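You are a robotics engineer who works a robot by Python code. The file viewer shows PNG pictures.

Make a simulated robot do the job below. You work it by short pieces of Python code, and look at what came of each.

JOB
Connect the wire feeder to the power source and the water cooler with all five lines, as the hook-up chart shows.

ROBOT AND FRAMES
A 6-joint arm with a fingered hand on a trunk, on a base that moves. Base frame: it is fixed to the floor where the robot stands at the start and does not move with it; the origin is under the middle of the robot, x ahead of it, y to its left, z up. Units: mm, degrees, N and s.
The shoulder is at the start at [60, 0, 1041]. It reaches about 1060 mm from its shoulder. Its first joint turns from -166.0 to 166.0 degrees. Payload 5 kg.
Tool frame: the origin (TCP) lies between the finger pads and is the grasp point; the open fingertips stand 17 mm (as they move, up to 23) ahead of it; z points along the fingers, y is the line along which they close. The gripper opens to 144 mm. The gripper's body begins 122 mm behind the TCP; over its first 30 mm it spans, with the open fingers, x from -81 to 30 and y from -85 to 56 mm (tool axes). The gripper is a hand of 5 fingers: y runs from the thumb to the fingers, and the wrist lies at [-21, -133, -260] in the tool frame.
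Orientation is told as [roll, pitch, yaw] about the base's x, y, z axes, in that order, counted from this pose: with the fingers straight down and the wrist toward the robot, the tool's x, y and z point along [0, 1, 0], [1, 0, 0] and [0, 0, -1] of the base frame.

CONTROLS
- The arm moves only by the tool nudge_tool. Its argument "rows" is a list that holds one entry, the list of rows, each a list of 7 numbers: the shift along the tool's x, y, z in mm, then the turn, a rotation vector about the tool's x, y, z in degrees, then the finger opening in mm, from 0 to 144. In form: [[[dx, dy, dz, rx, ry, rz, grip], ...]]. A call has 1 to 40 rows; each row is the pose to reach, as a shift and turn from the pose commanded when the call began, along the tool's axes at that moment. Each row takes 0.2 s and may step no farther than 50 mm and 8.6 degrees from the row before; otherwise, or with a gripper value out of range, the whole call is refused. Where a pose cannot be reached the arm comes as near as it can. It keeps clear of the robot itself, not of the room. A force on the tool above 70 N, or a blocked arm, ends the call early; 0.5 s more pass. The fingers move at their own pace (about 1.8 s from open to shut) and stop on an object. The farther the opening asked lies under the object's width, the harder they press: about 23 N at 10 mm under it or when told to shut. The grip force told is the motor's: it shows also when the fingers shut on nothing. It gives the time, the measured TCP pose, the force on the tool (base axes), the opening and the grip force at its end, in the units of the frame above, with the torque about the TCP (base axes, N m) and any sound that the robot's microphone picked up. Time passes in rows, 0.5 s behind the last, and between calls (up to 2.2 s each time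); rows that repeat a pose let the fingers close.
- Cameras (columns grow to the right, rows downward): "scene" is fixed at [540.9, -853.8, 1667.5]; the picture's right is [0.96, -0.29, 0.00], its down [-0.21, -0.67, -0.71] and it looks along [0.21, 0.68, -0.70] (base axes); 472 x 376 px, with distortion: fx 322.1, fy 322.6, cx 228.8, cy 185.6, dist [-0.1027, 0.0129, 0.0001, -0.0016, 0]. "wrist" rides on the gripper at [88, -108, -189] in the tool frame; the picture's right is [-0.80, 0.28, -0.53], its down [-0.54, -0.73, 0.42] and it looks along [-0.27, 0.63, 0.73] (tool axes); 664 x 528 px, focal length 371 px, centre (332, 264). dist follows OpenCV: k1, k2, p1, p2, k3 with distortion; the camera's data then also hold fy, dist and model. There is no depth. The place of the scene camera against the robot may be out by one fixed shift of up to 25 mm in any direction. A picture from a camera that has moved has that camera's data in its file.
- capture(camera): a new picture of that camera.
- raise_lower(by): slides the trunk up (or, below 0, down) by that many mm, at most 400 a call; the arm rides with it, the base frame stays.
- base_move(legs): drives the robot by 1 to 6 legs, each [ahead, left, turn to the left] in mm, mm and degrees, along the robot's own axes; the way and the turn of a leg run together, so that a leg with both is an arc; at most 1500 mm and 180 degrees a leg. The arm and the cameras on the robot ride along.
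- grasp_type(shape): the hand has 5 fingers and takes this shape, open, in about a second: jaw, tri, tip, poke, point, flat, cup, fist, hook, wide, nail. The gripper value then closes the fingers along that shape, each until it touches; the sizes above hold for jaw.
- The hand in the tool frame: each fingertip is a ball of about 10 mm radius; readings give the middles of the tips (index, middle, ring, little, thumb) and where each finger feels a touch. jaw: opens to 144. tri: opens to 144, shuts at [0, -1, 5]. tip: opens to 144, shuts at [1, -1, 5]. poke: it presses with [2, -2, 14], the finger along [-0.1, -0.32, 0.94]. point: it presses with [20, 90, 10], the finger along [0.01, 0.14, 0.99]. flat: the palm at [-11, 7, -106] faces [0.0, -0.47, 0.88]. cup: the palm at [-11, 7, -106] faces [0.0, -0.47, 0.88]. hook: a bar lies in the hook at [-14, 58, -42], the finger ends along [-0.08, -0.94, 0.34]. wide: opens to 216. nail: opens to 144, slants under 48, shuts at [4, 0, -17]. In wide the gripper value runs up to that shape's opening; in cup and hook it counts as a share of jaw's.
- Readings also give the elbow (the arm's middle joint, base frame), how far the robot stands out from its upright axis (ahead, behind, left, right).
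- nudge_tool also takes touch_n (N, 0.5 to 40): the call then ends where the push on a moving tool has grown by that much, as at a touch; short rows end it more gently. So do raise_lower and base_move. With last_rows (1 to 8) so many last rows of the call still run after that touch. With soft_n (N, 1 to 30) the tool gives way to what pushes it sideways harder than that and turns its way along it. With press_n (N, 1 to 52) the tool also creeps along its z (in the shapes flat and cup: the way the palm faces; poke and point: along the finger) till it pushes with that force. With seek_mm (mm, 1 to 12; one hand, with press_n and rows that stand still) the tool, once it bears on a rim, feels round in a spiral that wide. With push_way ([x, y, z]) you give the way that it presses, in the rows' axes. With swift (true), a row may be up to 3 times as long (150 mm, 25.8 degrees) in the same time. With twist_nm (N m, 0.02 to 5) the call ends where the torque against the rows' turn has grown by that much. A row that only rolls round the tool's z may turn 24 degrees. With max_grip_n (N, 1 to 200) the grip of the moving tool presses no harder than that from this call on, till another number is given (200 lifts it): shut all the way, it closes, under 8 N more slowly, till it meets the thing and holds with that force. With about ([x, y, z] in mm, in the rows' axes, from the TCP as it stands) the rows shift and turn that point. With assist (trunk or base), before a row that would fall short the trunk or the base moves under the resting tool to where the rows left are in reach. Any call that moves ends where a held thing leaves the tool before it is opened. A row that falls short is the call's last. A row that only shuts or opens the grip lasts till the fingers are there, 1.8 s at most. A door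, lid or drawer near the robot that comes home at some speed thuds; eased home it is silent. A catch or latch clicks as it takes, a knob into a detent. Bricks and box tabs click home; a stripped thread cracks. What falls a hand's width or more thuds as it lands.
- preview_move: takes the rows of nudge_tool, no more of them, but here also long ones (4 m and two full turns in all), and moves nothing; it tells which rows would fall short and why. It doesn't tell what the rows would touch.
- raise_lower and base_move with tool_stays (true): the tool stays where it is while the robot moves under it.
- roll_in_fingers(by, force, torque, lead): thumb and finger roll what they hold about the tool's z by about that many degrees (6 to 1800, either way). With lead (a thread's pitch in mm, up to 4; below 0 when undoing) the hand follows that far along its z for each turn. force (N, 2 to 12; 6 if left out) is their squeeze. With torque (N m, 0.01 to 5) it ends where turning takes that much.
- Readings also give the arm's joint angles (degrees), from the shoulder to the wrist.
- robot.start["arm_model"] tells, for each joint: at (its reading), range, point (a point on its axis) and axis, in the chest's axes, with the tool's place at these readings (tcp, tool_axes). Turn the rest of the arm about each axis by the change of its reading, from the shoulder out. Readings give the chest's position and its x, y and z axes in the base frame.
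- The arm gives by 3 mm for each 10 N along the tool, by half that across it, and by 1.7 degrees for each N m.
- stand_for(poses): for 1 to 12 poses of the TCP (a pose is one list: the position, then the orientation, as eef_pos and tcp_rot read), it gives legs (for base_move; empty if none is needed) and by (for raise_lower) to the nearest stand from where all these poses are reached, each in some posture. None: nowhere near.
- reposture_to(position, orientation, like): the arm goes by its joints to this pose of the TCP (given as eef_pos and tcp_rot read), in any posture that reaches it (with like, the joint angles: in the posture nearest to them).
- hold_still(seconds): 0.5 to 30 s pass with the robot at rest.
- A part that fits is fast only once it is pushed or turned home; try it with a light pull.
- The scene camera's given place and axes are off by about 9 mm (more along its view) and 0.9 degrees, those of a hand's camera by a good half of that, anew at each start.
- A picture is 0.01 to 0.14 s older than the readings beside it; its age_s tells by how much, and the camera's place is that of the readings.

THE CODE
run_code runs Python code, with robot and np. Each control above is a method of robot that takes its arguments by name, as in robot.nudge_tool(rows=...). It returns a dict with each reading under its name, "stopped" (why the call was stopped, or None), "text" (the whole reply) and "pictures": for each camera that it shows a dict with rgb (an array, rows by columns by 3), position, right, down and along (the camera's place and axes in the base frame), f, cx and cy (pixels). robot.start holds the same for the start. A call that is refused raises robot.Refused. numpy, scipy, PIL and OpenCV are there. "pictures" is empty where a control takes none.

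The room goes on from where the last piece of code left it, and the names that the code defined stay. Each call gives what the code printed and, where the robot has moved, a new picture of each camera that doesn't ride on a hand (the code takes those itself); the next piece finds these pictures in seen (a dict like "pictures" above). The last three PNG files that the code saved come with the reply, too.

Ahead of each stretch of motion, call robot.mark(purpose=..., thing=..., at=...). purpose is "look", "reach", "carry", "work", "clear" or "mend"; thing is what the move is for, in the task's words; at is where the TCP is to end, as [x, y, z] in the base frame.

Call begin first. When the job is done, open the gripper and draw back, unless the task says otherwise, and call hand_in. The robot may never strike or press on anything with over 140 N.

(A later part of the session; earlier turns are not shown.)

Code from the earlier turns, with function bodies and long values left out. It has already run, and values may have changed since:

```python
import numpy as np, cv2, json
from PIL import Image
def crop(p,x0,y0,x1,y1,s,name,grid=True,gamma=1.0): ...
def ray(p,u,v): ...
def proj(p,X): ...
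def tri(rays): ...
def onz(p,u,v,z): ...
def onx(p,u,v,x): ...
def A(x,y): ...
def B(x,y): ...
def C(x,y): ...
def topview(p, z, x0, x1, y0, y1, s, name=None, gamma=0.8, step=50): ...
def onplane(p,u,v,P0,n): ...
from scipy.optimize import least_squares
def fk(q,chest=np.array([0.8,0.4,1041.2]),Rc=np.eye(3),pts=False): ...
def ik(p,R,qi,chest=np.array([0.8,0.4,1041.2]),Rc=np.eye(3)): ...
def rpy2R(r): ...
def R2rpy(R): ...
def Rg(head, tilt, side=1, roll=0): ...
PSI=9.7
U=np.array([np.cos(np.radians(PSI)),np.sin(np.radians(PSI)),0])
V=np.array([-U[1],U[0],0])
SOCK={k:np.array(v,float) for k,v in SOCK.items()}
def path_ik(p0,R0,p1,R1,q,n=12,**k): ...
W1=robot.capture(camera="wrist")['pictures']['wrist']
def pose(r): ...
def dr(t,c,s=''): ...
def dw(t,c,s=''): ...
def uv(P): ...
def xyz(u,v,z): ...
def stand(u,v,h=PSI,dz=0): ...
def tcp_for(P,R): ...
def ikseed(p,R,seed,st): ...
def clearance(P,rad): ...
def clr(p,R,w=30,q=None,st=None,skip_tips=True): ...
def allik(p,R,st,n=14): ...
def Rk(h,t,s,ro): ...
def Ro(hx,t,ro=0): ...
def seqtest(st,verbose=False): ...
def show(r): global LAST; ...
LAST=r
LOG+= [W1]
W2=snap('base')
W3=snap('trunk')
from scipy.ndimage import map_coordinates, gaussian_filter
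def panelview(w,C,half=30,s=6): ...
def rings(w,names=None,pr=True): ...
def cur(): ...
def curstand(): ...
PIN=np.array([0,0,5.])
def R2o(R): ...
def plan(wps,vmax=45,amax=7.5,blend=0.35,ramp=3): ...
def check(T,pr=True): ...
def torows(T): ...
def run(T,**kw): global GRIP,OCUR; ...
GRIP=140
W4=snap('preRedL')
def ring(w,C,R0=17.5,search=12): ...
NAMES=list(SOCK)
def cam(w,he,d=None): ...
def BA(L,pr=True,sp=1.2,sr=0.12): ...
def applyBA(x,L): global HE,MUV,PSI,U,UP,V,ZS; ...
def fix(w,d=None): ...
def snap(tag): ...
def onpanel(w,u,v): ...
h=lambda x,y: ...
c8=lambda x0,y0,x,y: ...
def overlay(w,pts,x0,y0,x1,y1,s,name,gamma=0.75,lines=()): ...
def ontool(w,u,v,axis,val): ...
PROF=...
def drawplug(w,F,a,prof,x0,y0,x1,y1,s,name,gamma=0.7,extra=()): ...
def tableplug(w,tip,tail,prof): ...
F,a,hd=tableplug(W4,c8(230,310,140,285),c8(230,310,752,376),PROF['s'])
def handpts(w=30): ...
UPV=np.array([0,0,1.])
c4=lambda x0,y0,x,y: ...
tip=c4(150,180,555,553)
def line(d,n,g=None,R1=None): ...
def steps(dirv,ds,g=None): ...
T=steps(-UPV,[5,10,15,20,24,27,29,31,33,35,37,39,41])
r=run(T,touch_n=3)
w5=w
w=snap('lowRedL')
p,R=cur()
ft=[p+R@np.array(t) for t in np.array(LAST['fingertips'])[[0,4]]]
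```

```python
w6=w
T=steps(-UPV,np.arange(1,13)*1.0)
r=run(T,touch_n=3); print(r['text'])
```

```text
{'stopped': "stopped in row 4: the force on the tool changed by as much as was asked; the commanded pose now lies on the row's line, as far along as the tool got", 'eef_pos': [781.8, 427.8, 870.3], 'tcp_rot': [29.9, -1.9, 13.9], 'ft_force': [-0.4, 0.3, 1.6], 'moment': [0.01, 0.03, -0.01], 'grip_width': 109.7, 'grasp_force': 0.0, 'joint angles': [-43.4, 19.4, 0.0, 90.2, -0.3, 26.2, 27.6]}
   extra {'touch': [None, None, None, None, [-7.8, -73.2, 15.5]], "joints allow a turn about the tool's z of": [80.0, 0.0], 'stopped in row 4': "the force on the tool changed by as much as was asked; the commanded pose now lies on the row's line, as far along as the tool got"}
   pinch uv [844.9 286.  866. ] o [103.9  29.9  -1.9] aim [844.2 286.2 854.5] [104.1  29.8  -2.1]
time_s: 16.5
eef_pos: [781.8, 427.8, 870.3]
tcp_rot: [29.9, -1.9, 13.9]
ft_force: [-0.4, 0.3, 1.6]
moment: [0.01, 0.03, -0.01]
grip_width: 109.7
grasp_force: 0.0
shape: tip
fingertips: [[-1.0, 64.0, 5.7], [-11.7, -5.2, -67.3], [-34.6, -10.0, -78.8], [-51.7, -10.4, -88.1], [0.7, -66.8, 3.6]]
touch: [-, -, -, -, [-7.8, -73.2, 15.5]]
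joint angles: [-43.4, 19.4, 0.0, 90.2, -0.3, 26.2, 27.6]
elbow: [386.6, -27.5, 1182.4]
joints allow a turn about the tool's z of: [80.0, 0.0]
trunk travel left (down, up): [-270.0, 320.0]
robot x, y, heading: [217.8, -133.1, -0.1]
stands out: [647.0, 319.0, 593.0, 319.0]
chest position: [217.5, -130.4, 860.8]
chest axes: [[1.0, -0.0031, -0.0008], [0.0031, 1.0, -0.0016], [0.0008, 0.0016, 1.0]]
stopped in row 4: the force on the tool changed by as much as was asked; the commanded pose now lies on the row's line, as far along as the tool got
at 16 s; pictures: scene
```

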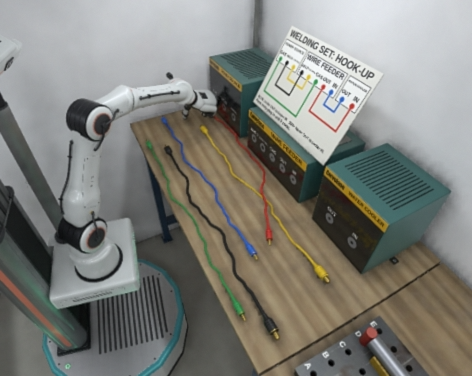

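```python
p,R=cur(); print(p+R@np.array([-7.8,-73.2,15.5]))
ZT=850.6
FOOT=[(W1,h(649,439)),(W1,h(321,265)),(W1,h(247,223)),(W2,h(451,517)),(W2,h(529,549)),(W3,h(535,402)),(W3,h(627,449)),(W4,h(536,623)),(w5,c4(150,180,644,384)),(w5,c4(150,180,940,487))]
TIPS=[(W4,(340,303),[0.6,31.6,5.2]),(W2,(355,256),[1.2,75.8,5.8]),(w5,(353,267.5),[-1,64,5.7])]
def BA(L,pr=True,sp=1.2,sr=0.12):
    L=[w for w in L if w.get('rings') or any(w is f[0] for f in FOOT)]; n=len(L)
    x0=np.r_[np.zeros(6),UP,PSI,ZS,17.3,[SOCK[k]@V for k in NAMES],np.zeros(6*n)]
    def f(x):
        he=x[:6];u0,psi,zs,R=x[6:10];vs=x[10:20];res=[he[:3]/[3.,3,7],he[3:]/0.35,(vs-x0[10:20])/30]
        Uu=np.array([np.cos(np.radians(psi)),np.sin(np.radians(psi)),0]);Vv=np.array([-Uu[1],Uu[0],0])
        for i,w in enumerate(L):
            d=x[20+6*i:26+6*i]; res+= [d[:3]/sp,d[3:]/sr]; pos,Rn=cam(w,he,d)
            def hit(e):
                D=np.c_[(e[:,0]-331.5)/w['f'],(e[:,1]-263.5)/w['f'],np.ones(len(e))]@Rn.T
                t=(u0-pos@Uu)/(D@Uu); return pos+D*t[:,None],t
            for k,g in w.get('rings',{}).items():
                P,t=hit(g['edge'][::3]); res.append((np.hypot(P@Vv-vs[NAMES.index(k)],P[:,2]-zs)-R)/(0.35*t/w['f']*1.5))
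            for ww,px in FOOT:
                if ww is w: P,t=hit(np.array([px])); res.append((P[:,2]-ZT-0.7)/(t/w['f']*1.2))
        for w,px,t in TIPS:
            pos,Rn=cam(w,he); p,R_=pose(w['r']); c=Rn.T@(p+R_@np.array(t)-pos); res.append((c[:2]/c[2]*w['f']+[331.5,263.5]-px)/3.)
        return np.concatenate(res)
    s=least_squares(f,x0,loss='soft_l1',f_scale=2); x=s.x
    sd=np.sqrt(np.diag(np.linalg.inv(s.jac.T@s.jac)))
    if pr:
        print('he',np.round(x[:6],2).tolist(),'sd',np.round(sd[:6],2).tolist()); print('u,psi,z,R',np.round(x[6:10],2).tolist(),np.round(sd[6:10],2).tolist()); print('v',x[10:20],'cost',round(s.cost),len(s.fun),'tips',s.fun[-2*len(TIPS):]*3)
        for i in range(max(0,n-6),n): print('  ',L[i]['tag'],np.round(x[20+6*i:26+6*i],2).tolist())
    return x,L
x,L=BA(LOG); applyBA(x,L)
F,a,hd=tableplug(W4,c8(230,310,140,285),c8(230,310,752,376),PROF['s'])
print([uv(p+R@np.array(t)) for t in np.array(LAST['fingertips'])[[0,4]]])
```

```text
[711.1 411.3 850.6]
he [-0.83, 1.79, 9.1, 0.03, 0.16, 0.07] sd [1.3, 1.33, 3.8, 0.19, 0.16, 0.12]
u,psi,z,R [934.25, 10.09, 920.92, 17.34] [2.07, 0.15, 0.77, 0.1]
v [ 275.2  184.5   94.1  -76.3 -141.7 -207.1 -272.4 -337.9 -529.  -629.6] cost 16 504 tips [-0.3 -0.1 -0.2 -1.3  0.6  1. ]
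   tip [-0.96, -0.15, -0.12, -0.02, 0.05, -0.0]
   base [-0.11, -0.47, -0.05, 0.01, -0.03, -0.04]
   trunk [0.89, 0.66, -0.03, 0.02, -0.04, 0.02]
   preRedL [-0.41, -0.07, -0.83, -0.01, 0.04, 0.0]
   aboveRedL [0.58, 0.1, 0.46, 0.0, -0.04, 0.01]
front uv [883.5 309.7 860.6] heading 111.3 len 71.1
[array([908.5, 290.5, 867. ]), array([778. , 282.2, 865.3])]
at 16 s; pictures: none, as the robot has not moved
```

```python
def direct(P,o,gs):
    p,R=cur(); P0=p+R@PIN; o0=R2o(R); n=len(gs); T=[]
    for i,g in enumerate(gs):
        s=(i+1)/n; oo=o0+(np.array(o)-o0)*s; RR=Ro(*oo); T.append((P0+(P-P0)*s-RR@PIN,RR,g,oo))
    return T
p,R=cur(); P=p+R@PIN+2*V; P[2]=865.0
T=direct(P,(106,30,2),[100,88,76,64,52,42,42]); check(T)
r=run(T); print(r['fingertips']); w=snap('sweep'); crop(w,230,250,430,450,6,'a.png',gamma=0.7)
```

```text
rows 7 maxstep 1 err 0.0 q5min 27 clear (9.0, 'PS', 6) qend [-42.  22.  85.   4.  33.  20.]
{'stopped': None, 'eef_pos': [780.9, 429.1, 868.1], 'tcp_rot': [30.1, 1.7, 16.2], 'ft_force': [0.0, -0.5, 0.5], 'moment': [-0.02, -0.04, 0.02], 'grip_width': 43.3, 'grasp_force': 0.0, 'joint angles': [-42.2, 21.5, 0.0, 86.2, 4.8, 32.8, 18.9]}
   extra {"joints allow a turn about the tool's z of": [70.0, 0.0]}
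   pinch uv [843.6 288.2 863.8] o [106.2  30.1   1.7] aim [844.6 288.8 865. ] [106.  30.   2.]
[[1.1, 30.8, 5.7], [-11.7, -5.2, -67.3], [-34.6, -10.0, -78.8], [-50.9, -12.2, -87.9], [1.0, -31.2, 4.5]]
at 18 s; pictures: scene, a.png
```

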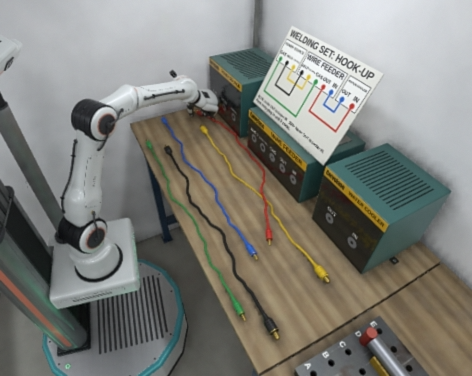

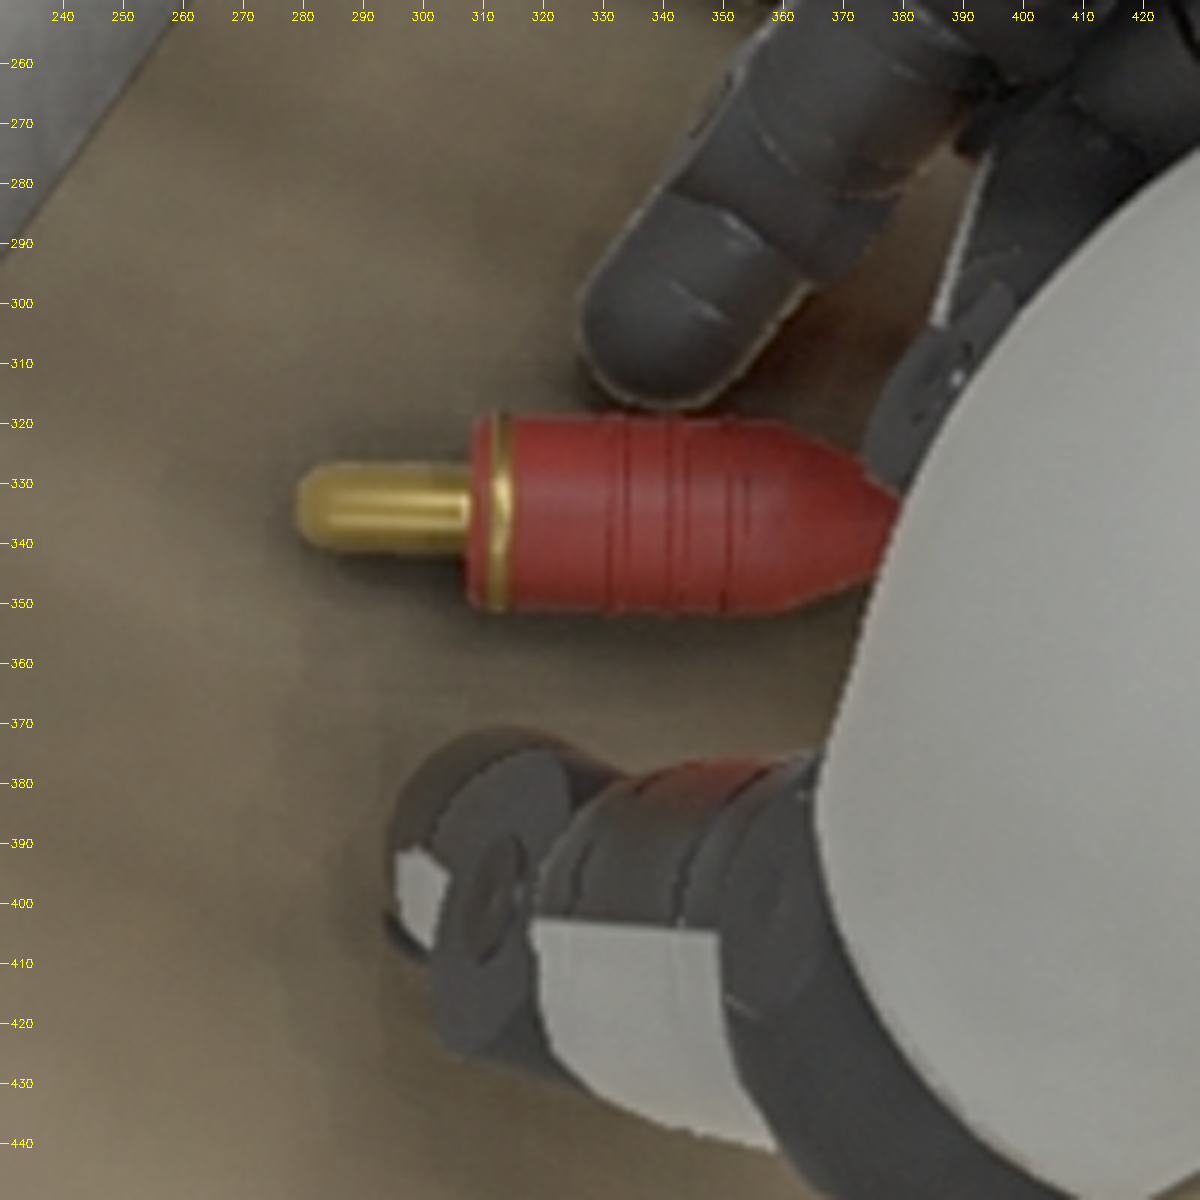

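```python
def mkprof(rp,lp,rb,lb=32.,rc=5.5,sc=42.,rt=4.6,st=52.5):
    k=min(rp,6.0); th=np.radians([0,30,60,90])
    P=[[lp,0]]+[[lp-k+k*np.cos(t),rp-k+k*np.sin(t)] for t in th[1:]]+[[0,rp],[0,rb],[-lb,rb],[-sc,rc],[-st,rt]]
    return np.array(P,float)
PROF={'red':mkprof(4.5,18,10),'yel':mkprof(7.5,19,12.5,rc=6.5,rt=5)}
GRO=(-3.3,-15.3,-21.2,-27.1)
def drawplug(w,F,a,prof,x0,y0,x1,y1,s,name,gamma=0.7,extra=(),rings_=()):
    crop(w,x0,y0,x1,y1,s,name,gamma=gamma); im=np.array(Image.open(name))
    f=lambda P:np.round((proj(w,P)-[x0,y0]+.5)*s).astype(np.int32)
    d=F-w['position']; n=np.cross(a,d); n/=np.linalg.norm(n); m=np.cross(a,n)
    if m@d>0: m=-m
    for sg in (1,-1): cv2.polylines(im,[f(F+np.outer(prof[:,0],a)+sg*np.outer(prof[:,1],n))],False,(0,255,255),1)
    th=np.linspace(0,np.pi,20); rb=prof[5,1]
    for ss in GRO: cv2.polylines(im,[f(F+ss*a+rb*(np.outer(np.cos(th),n)+np.outer(np.sin(th),m)))],False,(255,255,255),1)
    for P in extra: cv2.drawMarker(im,tuple(int(t) for t in f(P)),(0,255,0),cv2.MARKER_CROSS,10,1)
    th=np.linspace(0,2*np.pi,40)
    for Cc in rings_: cv2.polylines(im,[f(Cc+17.3*(np.outer(np.cos(th),V)+np.outer(np.sin(th),UPV)))],False,(0,255,0),1); cv2.drawMarker(im,tuple(int(t) for t in f(Cc)),(0,255,0),cv2.MARKER_CROSS,10,1)
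    Image.fromarray(im).save(name)
def sil(w,F,a,prof,S):
    # S: list of (s,side); side 0 = tip
    out=[];nr=[]
    for s,sg in S:
        if sg==0:
            k=min(prof[4,1],6.0); c=F+a*(prof[0,0]-k); d=c-w['position']; d/=np.linalg.norm(d); t=a-(a@d)*d; t/=np.linalg.norm(t); n=np.cross(a,d); n/=np.linalg.norm(n)
            c=c+(prof[4,1]-k)*np.cross(n,a)*np.sign(np.cross(n,a)@t); P=c+k*t; Nn=t
        else:
            r=np.interp(-s,-prof[:,0]+np.arange(len(prof))*1e-6,prof[:,1]); c=F+a*s; d=c-w['position']; n=np.cross(a,d); n/=np.linalg.norm(n); P=c+sg*r*n; Nn=sg*n
        out.append(P); nr.append(P+Nn)
    px=proj(w,np.array(out)); nn=proj(w,np.array(nr))-px; return px,nn/np.linalg.norm(nn,axis=1)[:,None]
def edges(w,px,nn,rng=3.):
    lab=cv2.cvtColor(w['rgb'].astype(np.float32)/255,cv2.COLOR_RGB2LAB); lab[...,0]*=0.6
    t=np.arange(-rng-1,rng+1.01,0.25); X=px[:,None,:]+t[None,:,None]*nn[:,None,:]; tg=np.c_[-nn[:,1],nn[:,0]]
    I=sum(np.stack([map_coordinates(lab[...,c],[(X+o*tg[:,None,:])[...,1],(X+o*tg[:,None,:])[...,0]],order=1) for c in range(3)],-1) for o in(-1,0,1))/3
    G=np.linalg.norm(I[:,8:]-I[:,:-8],axis=2); tt=t[4:-4]; k=G.argmax(1); off=[]
    for i in range(len(k)):
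        wt=np.clip(G[i]-0.75*G[i,k[i]],0,None)*(np.abs(tt-tt[k[i]])<1.5); off.append((wt*tt).sum()/max(wt.sum(),1e-9))
    return px+np.array(off)[:,None]*nn,G.max(1)
def dirv(hd,pt): hd,pt=np.radians([hd,pt]); return np.array([np.cos(hd)*np.cos(pt),np.sin(hd)*np.cos(pt),np.sin(pt)])
def fitplug(w,F,a,prof,prior,S=None,iters=3,rng=3.,pr=True):
    if S is None: S=[(0,0)]*4+[(s,g) for s in (3,5,7,9,11) for g in(1,-1)]+[(s,g) for s in (-6,-9,-12,-18,-24,-29,-36,-38) for g in(1,-1)]
    x=np.r_[F,np.degrees(np.arctan2(a[1],a[0])),np.degrees(np.arcsin(a[2]))]
    for it in range(iters):
        px,nn=sil(w,x[:3],dirv(*x[3:]),prof,S); E,G=edges(w,px,nn,rng if it==0 else 2.); ok=G>4
        def f(x):
            q,_=sil(w,x[:3],dirv(*x[3:]),prof,S); return np.r_[((q-E)*nn).sum(1)[ok]/0.4,prior(x[:3],dirv(*x[3:]))]
        s=least_squares(f,x,loss='cauchy',f_scale=1.5); x=s.x
    if pr: print('fit front',uv(x[:3]),'head %.1f pitch %.1f'%(x[3],x[4]),'n',ok.sum(),'med res px %.2f'%(np.median(np.abs(s.fun[:ok.sum()]))*0.4))
    return x[:3],dirv(*x[3:])
def ontable(prof): return lambda F,a:np.array([(F[2]-ZT-prof[5,1])/0.05,a[2]/0.001])
def guess(w,tip,back,prof):
    z=ZT+prof[5,1]; A_=onz(w,*tip,z);B_=onz(w,*back,z); a=(A_-B_)/np.linalg.norm(A_-B_); return A_-a*prof[0,0],a
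c6=lambda x0,y0,x,y:(x0+x/6-.5,y0+y/6-.5)
F,a=guess(w,c6(230,250,295,506),c6(230,250,760,518),PROF['red']); F,a=fitplug(w,F,a,PROF['red'],ontable(PROF['red']))
p,R=cur(); print('tool F',R.T@(F-p),'a',np.round(R.T@a,3).tolist())
drawplug(w,F,a,PROF['red'],265,295,395,375,10,'a.png')
```

```text
fit front [848.  304.2 860.6] head 122.8 pitch 0.0 n 30 med res px 0.28
tool F [11.9  6.1 15.3] a [0.825, -0.285, 0.488]
at 18 s; pictures: a.png
```

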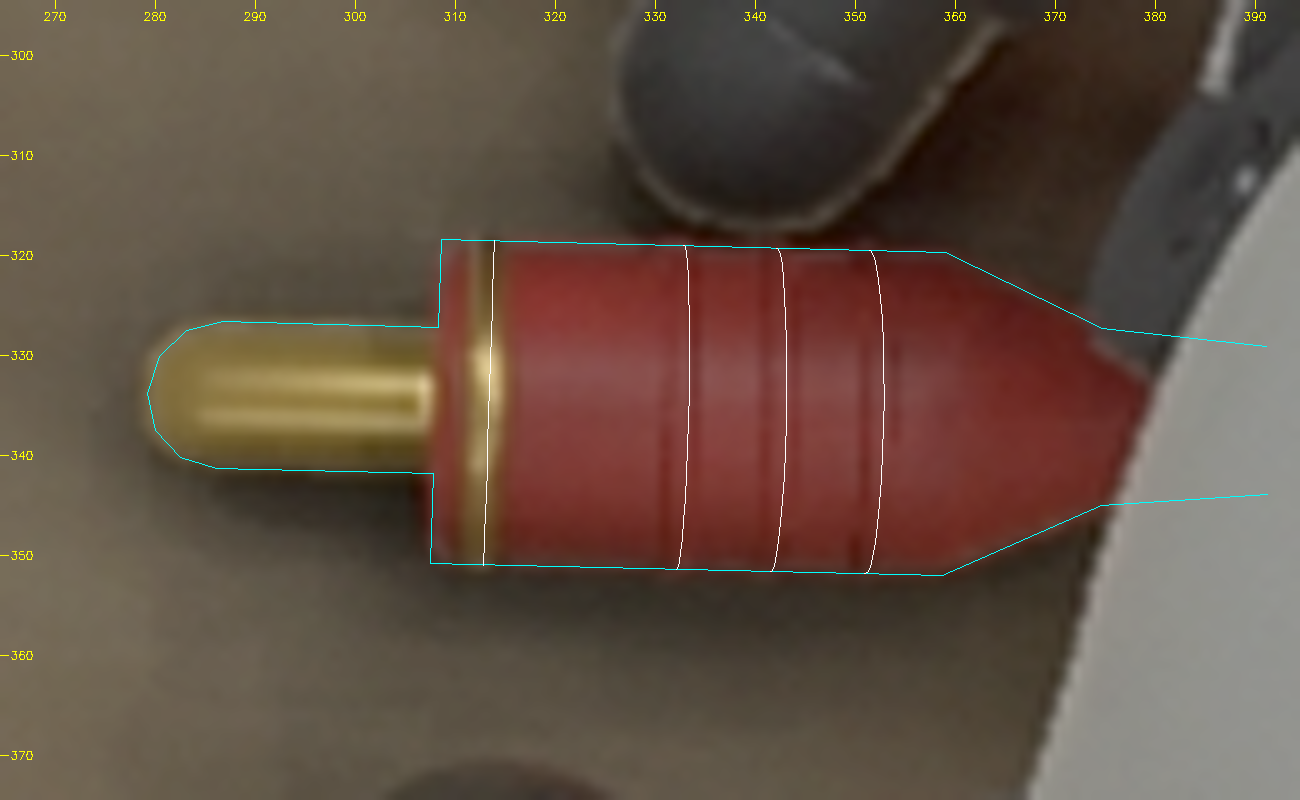

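```python
BOX={'table':([540,-1600,800],[1180,368,ZT]),'feeder':([UP,-385,850],[1185,-28,1026]),'PS':([UP,34,850],[1185,333,1097]),'cooler':([UP,-695,850],[1185,-459,1076]),'wall':([-1000,368,0],[1300,500,2500]),'fixture':([600,-1300,850],[900,-800,970])}
CH0=np.array([968,-416,1030.])
Pp=F-17*a; print(uv(Pp))
for hh in (112,116,120,123):
    for t in (25,30):
        for du in (0,-6):
            R=Ro(hh,t,0); P=Pp+du*U+2.5*UPV; H=handpts(30); c=clearance(P-R@PIN+H[:,:3]@R.T,H[:,3]); print(hh,t,du,np.round(c['PS'],0),np.round(c['wall'],0))
```

```text
[854.5 288.5 860.6]
112 25 0 [6. 6.] [64.  4.]
112 25 -6 [12.  6.] [64.  4.]
112 30 0 [ 4. 14.] [64.  4.]
112 30 -6 [10. 14.] [64.  4.]
116 25 0 [ 1. 14.] [62.  4.]
116 25 -6 [ 7. 14.] [62.  4.]
116 30 0 [-1. 14.] [62.  4.]
116 30 -6 [ 5. 14.] [62.  4.]
120 25 0 [-3. 14.] [60.  4.]
120 25 -6 [ 3. 14.] [60.  4.]
120 30 0 [-7. 14.] [61.  4.]
120 30 -6 [-1. 14.] [61.  4.]
123 25 0 [-6. 15.] [59.  5.]
123 25 -6 [-0. 15.] [59.  5.]
123 30 0 [-10.  14.] [59.  4.]
123 30 -6 [-4. 14.] [59.  4.]
at 18 s; pictures: none, as the robot has not moved
```

```python
o=(118,28,1); R=Ro(*o); P=Pp-10*R[:,1]; P[2]=863.0; print(uv(P),clr(P-R@PIN,R,30))
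T=direct(P,o,[42,38,32]); T+=[(T[-1][0],T[-1][1],g,T[-1][3]) for g in (24,16,0,0)]; check(T)
r=run(T); print(r['fingertips']); w=snap('gripRedL'); crop(w,230,250,430,450,6,'a.png',gamma=0.7)
```

```text
[845.  285.4 863. ] (5.0, 'PS', 14)
rows 7 maxstep 9 err 0.0 q5min 35 clear (5.0, 'PS', 14) qend [-39.  25.  81.  16.  40.  -6.]
{'stopped': None, 'eef_pos': [784.6, 427.6, 870.2], 'tcp_rot': [28.1, 1.0, 28.1], 'ft_force': [-0.6, 1.0, 6.0], 'moment': [0.06, 0.02, 0.02], 'grip_width': 21.1, 'grasp_force': 23.1, 'joint angles': [-39.1, 25.0, 0.0, 80.6, 16.3, 40.7, -6.5]}
   extra {'mean force': [0.37, 0.5, 4.49], 'touch': [[0.2, 9.7, 5.9], None, None, None, [0.4, -8.5, 6.0]], "joints allow a turn about the tool's z of": [70.0, -90.0]}
   pinch uv [846.6 285.8 865.8] o [118.1  28.1   1. ] aim [845.  285.4 863. ] [118.  28.   1.]
[[1.1, 14.8, 3.9], [-12.0, -3.2, -82.8], [-34.7, -6.3, -93.1], [-52.5, -8.1, -100.0], [1.5, -14.3, 2.6]]
at 21 s; pictures: scene, a.png
```

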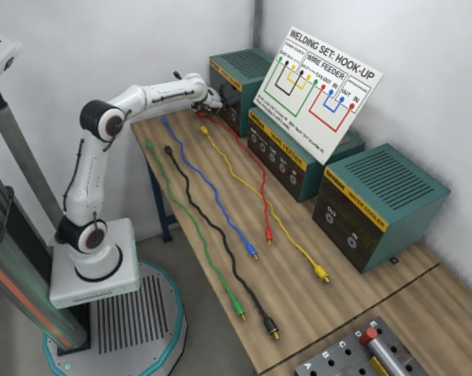

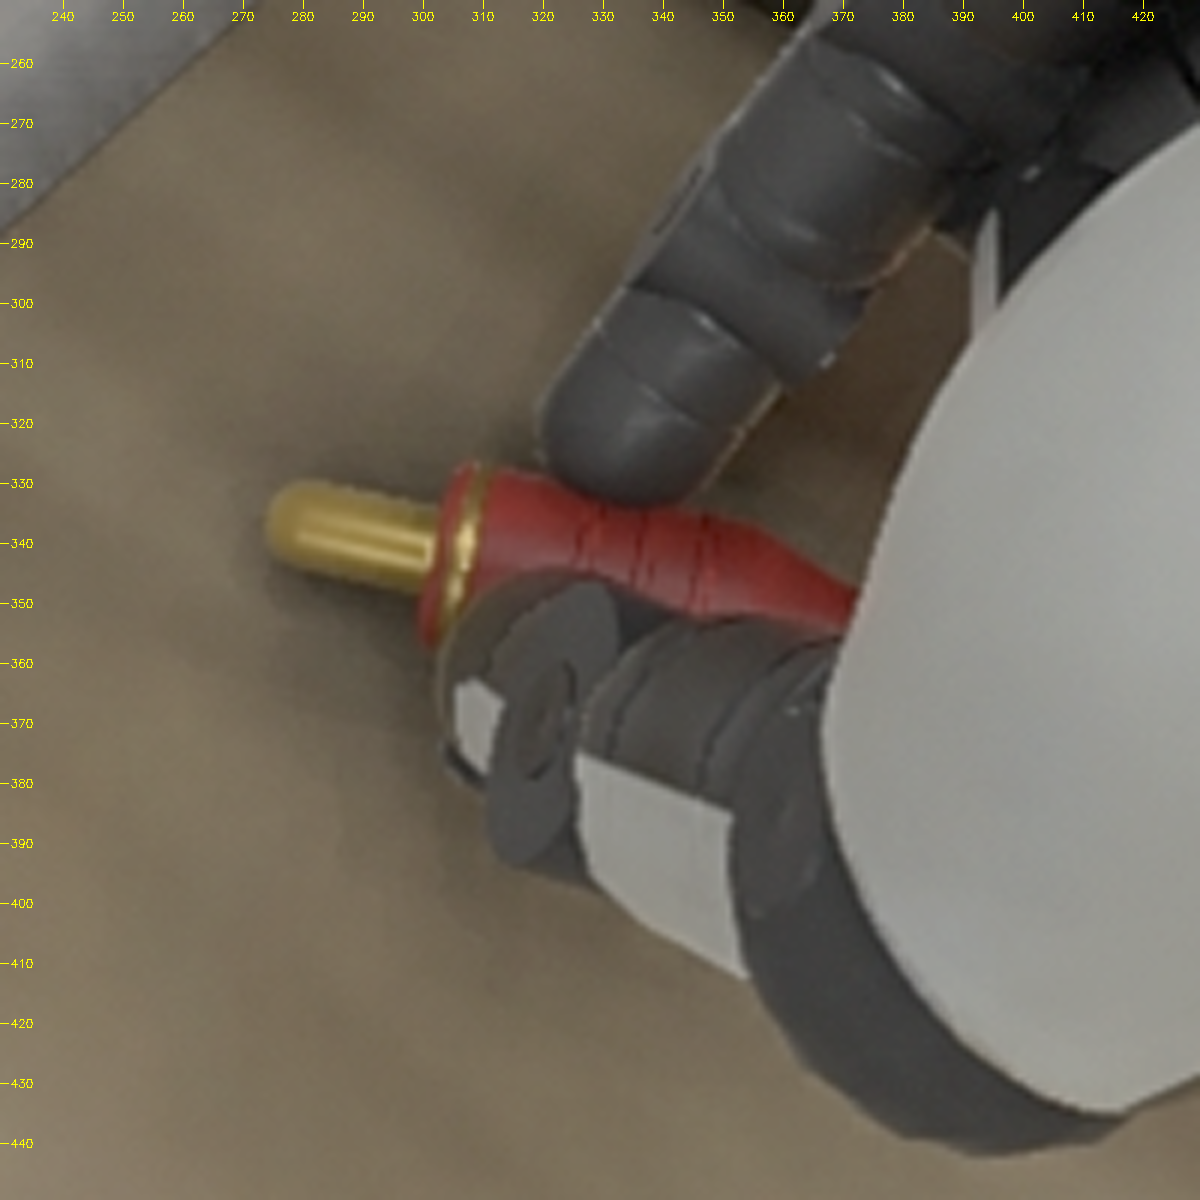

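```python
SH=[(0,0)]*4+[(s,g) for s in (2,4,6,8,10,12) for g in(1,-1)]
def sidesign(w,F,a):
    px,nn=sil(w,F,a,PROF['red'],[(-10,1)]); return 1 if np.atleast_2d(nn)[0,1]<0 else -1
F,a=guess(w,c6(230,250,265,513),c6(230,250,850,635),PROF['red'])
px,nn=sil(w,F,a,PROF['red'],[(-10,1),(-10,-1)]); TOP=1 if nn[0,1]<0 else -1; print(TOP)
SH1=SH+[(s,TOP) for s in (-2,-6,-8,-25,-29,-31,-35,-38,-41)]
F,a=fitplug(w,F,a,PROF['red'],ontable(PROF['red']),S=SH1)
p,R=cur(); Ft,at=R.T@(F-p),R.T@a; print('tool F',Ft,'a',np.round(at,3).tolist(),'axis at s=-17',Ft-17*at)
drawplug(w,F,a,PROF['red'],260,300,390,380,10,'a.png')
T=plan([(xyz(838,280,885),(115,28,1),0),(xyz(800,250,935),(95,28,0),0)],vmax=30); check(T)
robot.mark(purpose="carry",thing="red line, left plug to wire feeder OUT",at=(SOCK['fOUT']-17*U).tolist())
r=run(T); w=snap('liftRedL'); p,R=cur(); drawplug(w,p+R@Ft,R@at,PROF['red'],260,300,390,380,10,'b.png')
```

```text
-1
fit front [842.4 300.5 860.6] head 123.3 pitch -0.0 n 25 med res px 0.24
tool F [11.   0.7 16.8] a [0.878, -0.091, 0.47] axis at s=-17 [-3.9  2.2  8.8]
rows 6 maxstep 15 err 0.0 q5min 37 clear (8.0, 'PS', 14) qend [-46.   9.  93. -22.  39.  48.]
{'stopped': 'stopped in row 4: the held thing left the tool; the commanded pose is now the measured one', 'eef_pos': [772.1, 415.1, 892.8], 'tcp_rot': [28.2, 0.8, 21.7], 'ft_force': [-2.0, -0.9, 1.9], 'moment': [-0.02, 0.0, -0.02], 'grip_width': 0.2, 'grasp_force': 3.5, 'joint angles': [-40.8, 19.4, 0.0, 85.3, 8.0, 38.0, 7.8]}
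   extra {"joints allow a turn about the tool's z of": [70.0, -110.0], 'stopped in row 4': 'the held thing left the tool; the commanded pose is now the measured one'}
   pinch uv [832.3 275.8 888.4] o [111.7  28.2   0.8] aim [800. 250. 935.] [95. 28.  0.]
at 22 s; pictures: scene, a.png, b.png
```

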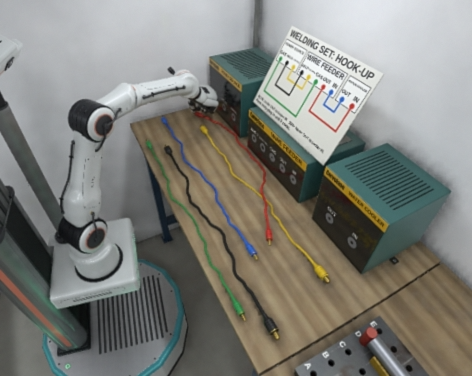

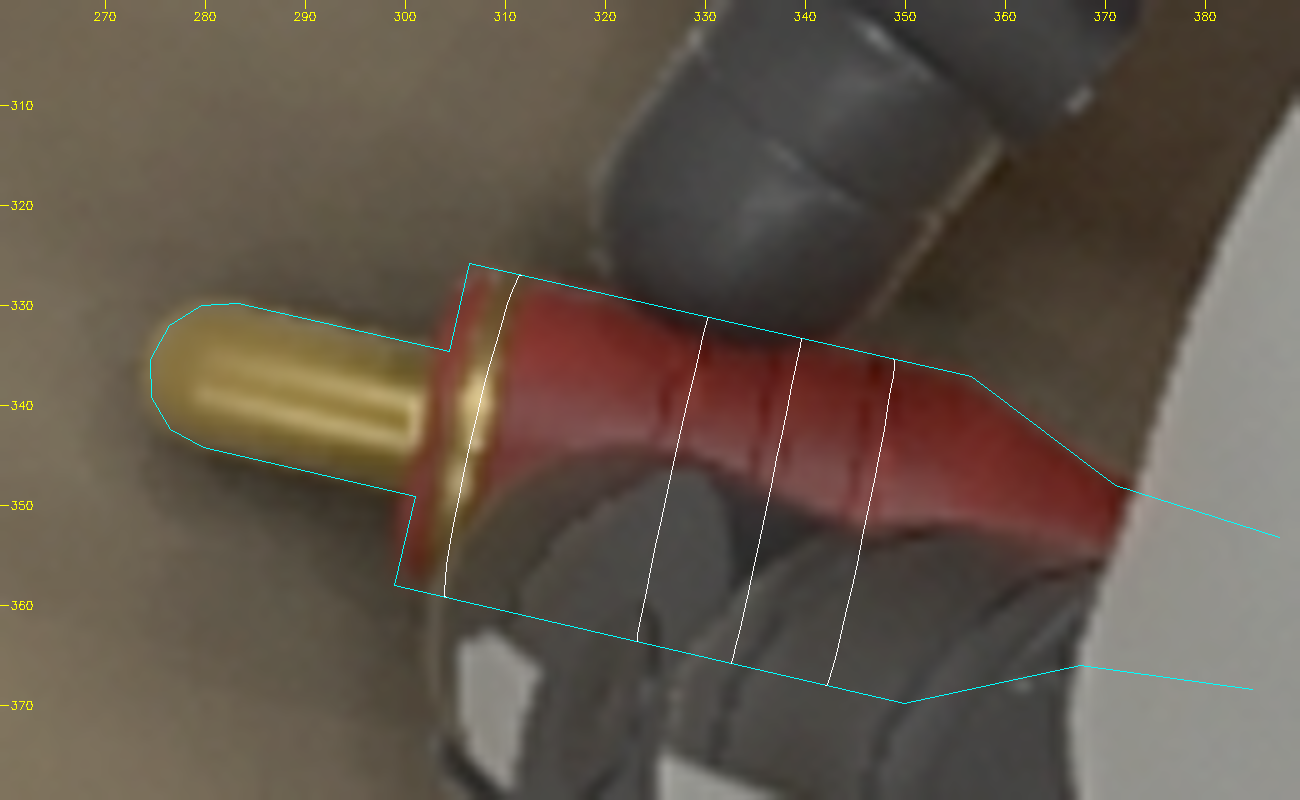

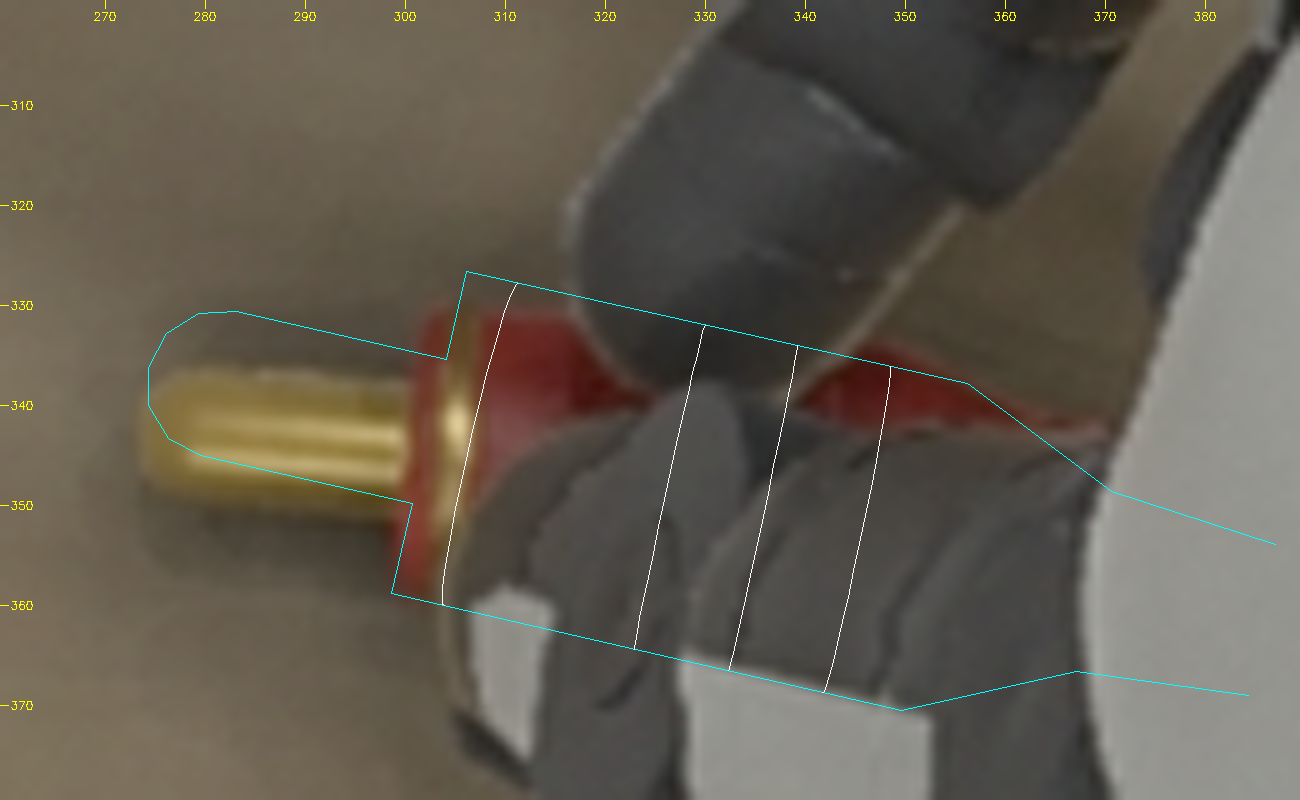

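```python
print(LAST['text'])
F,a=guess(w,(273,343),(347,348),PROF['red'])
F,a=fitplug(w,F,a,PROF['red'],ontable(PROF['red']),S=SH+[(s,TOP) for s in (-2,-5,-7,-30,-32,-35,-38)]+[(-1,-TOP)])
drawplug(w,F,a,PROF['red'],260,300,390,380,10,'b.png'); crop(w,0,0,664,528,2,'a.png',gamma=0.7)
S=robot.capture(camera="scene")['pictures']['scene']; crop(S,150,70,290,190,8,'c.png')
```

```text
time_s: 22.0
eef_pos: [772.1, 415.1, 892.8]
tcp_rot: [28.2, 0.8, 21.7]
ft_force: [-2.0, -0.9, 1.9]
moment: [-0.02, 0.0, -0.02]
grip_width: 0.2
grasp_force: 3.5
shape: tip
fingertips: [[1.0, 11.7, 5.7], [-13.1, -5.1, -67.2], [-35.0, -10.0, -79.1], [-51.5, -11.3, -87.5], [-0.2, -11.8, 4.0]]
joint angles: [-40.8, 19.4, 0.0, 85.3, 8.0, 38.0, 7.8]
elbow: [395.8, -30.9, 1184.6]
joints allow a turn about the tool's z of: [70.0, -110.0]
trunk travel left (down, up): [-270.0, 320.0]
robot x, y, heading: [217.8, -133.1, -0.1]
stands out: [643.0, 319.0, 571.0, 319.0]
chest position: [217.6, -130.3, 860.8]
chest axes: [[1.0, -0.0031, -0.0008], [0.0031, 1.0, -0.0015], [0.0008, 0.0015, 1.0]]
stopped in row 4: the held thing left the tool; the commanded pose is now the measured one
fit front [837.8 296.6 860.6] head 125.6 pitch -0.0 n 24 med res px 0.33
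at 22 s; pictures: b.png, a.png, c.png
```

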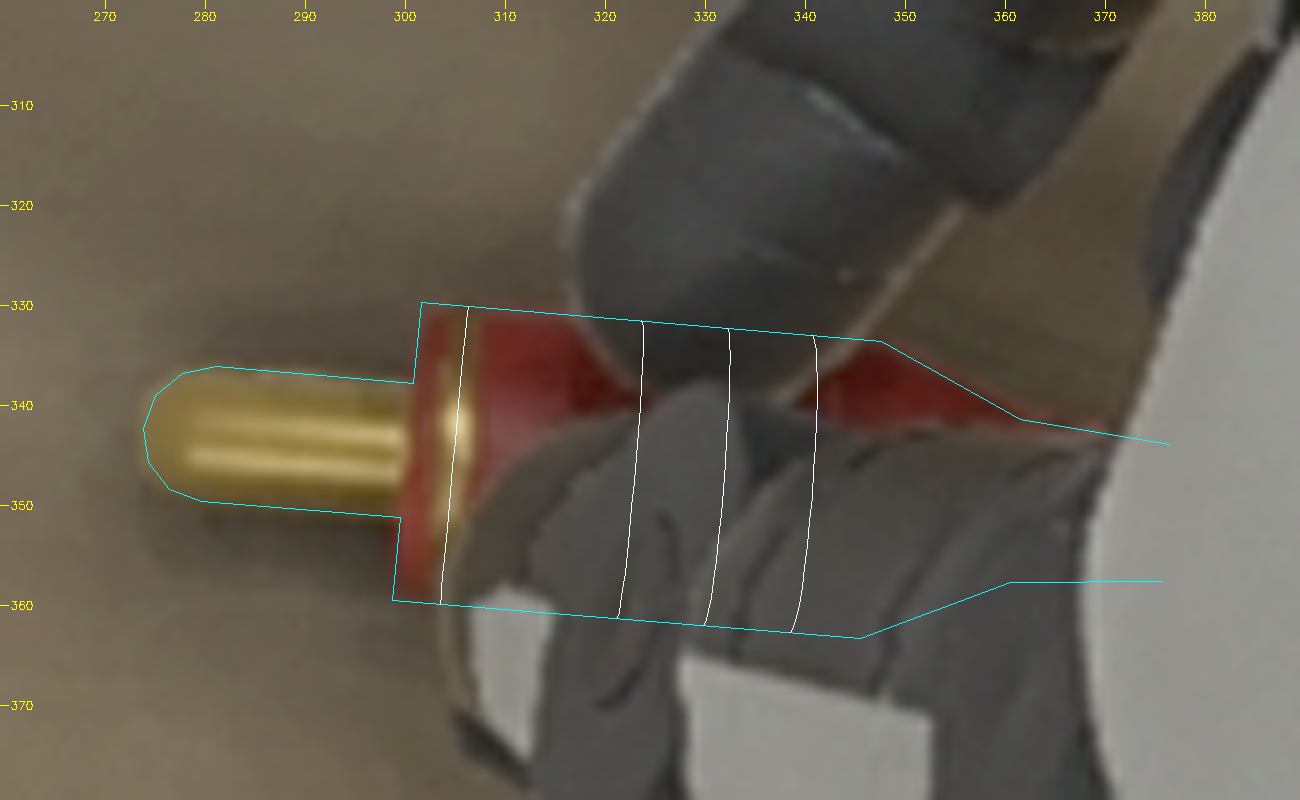

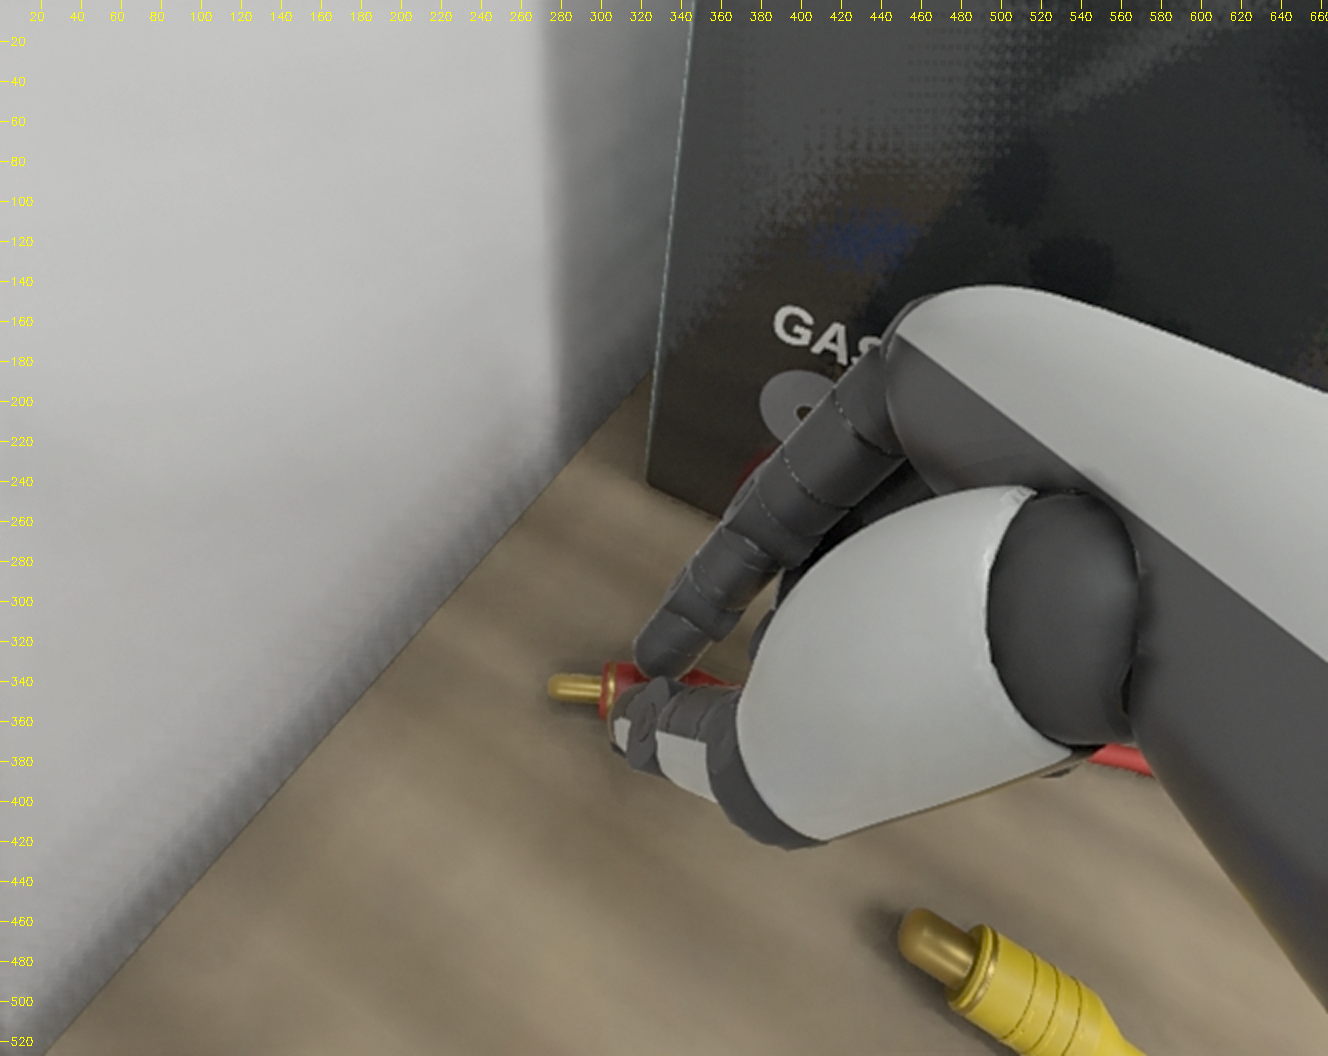

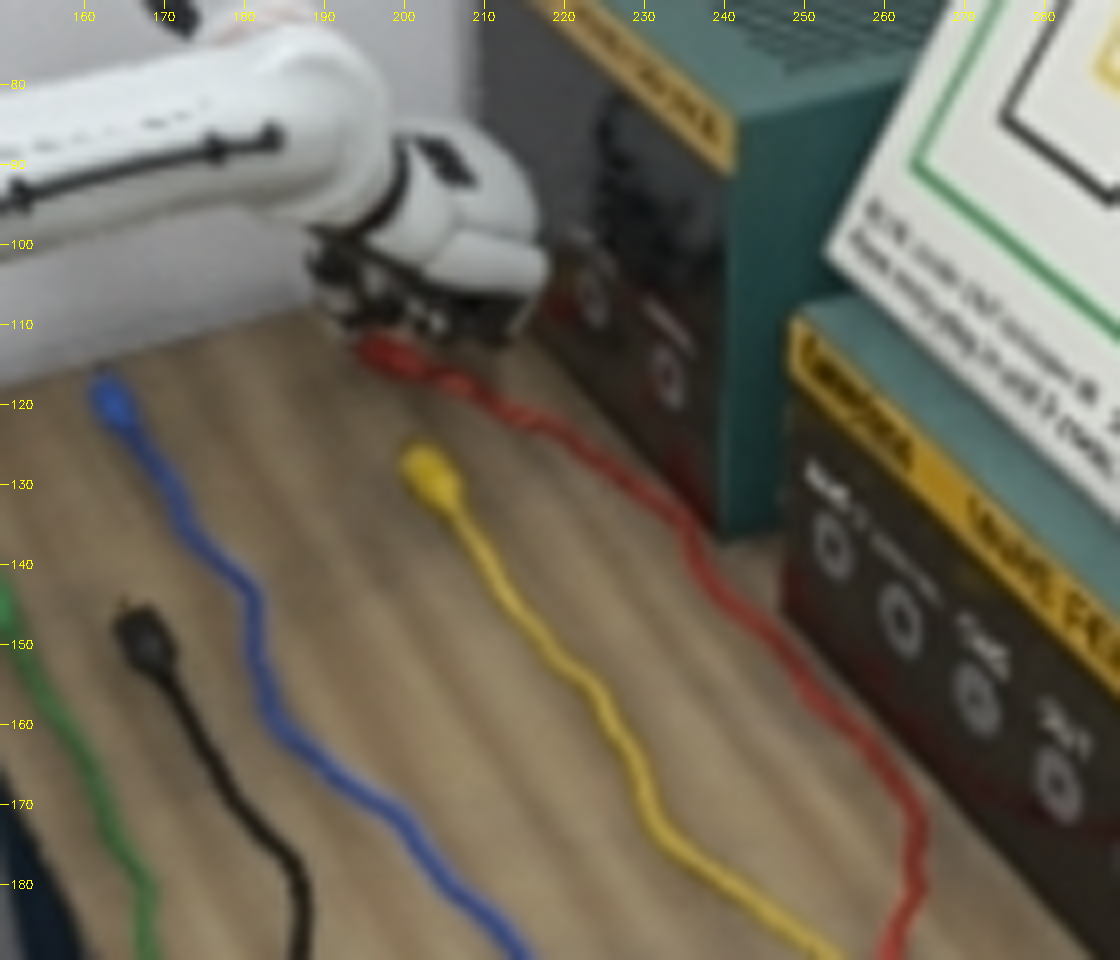

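```python
o=(110,28,2); R=Ro(*o); Pi=F-30*a; yv=R[:,1]
P=Pi+yv*(25-49); P[2]=866.5; print(uv(P),clr(P-R@PIN,R,80))
P2=P-yv*14
T=direct(P+UPV*20,o,[25,50,72,80]); 
RR=T[-1][1]
T+=[(P+UPV*dz-RR@PIN,RR,80,np.array(o)) for dz in (12,5,1)]
T+=[(P+(P2-P)*s-RR@PIN,RR,g,np.array(o)) for s,g in ((0.1,74),(.3,65),(.55,56),(.8,48),(1,42))]
check(T)
robot.mark(purpose="mend",thing="red line, left plug",at=T[-1][0].tolist())
r=run(T); print(r['fingertips']); w=snap('sweep2'); crop(w,230,250,430,450,6,'a.png',gamma=0.7)
```

```text
[827.  265.4 866.5] (26.0, 'table', 5)
rows 12 maxstep 1 err 0.0 q5min 35 clear (26.0, 'table', 5) qend [-41.  17.  92.   8.  35.  11.]
{'stopped': None, 'eef_pos': [757.7, 399.1, 870.1], 'tcp_rot': [27.9, 1.9, 20.0], 'ft_force': [-0.1, -0.3, -0.1], 'moment': [0.02, -0.01, -0.01], 'grip_width': 45.1, 'grasp_force': 9.7, 'joint angles': [-41.1, 16.7, 0.0, 91.7, 8.0, 34.4, 10.5]}
   extra {"joints allow a turn about the tool's z of": [90.0, 0.0]}
   pinch uv [815.3 262.5 865.7] o [110.   27.9   1.9] aim [813.3 263.  867. ] [110  28   2]
[[1.0, 31.7, 6.1], [-13.5, -5.5, -67.7], [-35.0, -10.0, -79.1], [-53.2, -12.7, -88.1], [0.1, -33.4, 4.0]]
at 26 s; pictures: scene, a.png
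```

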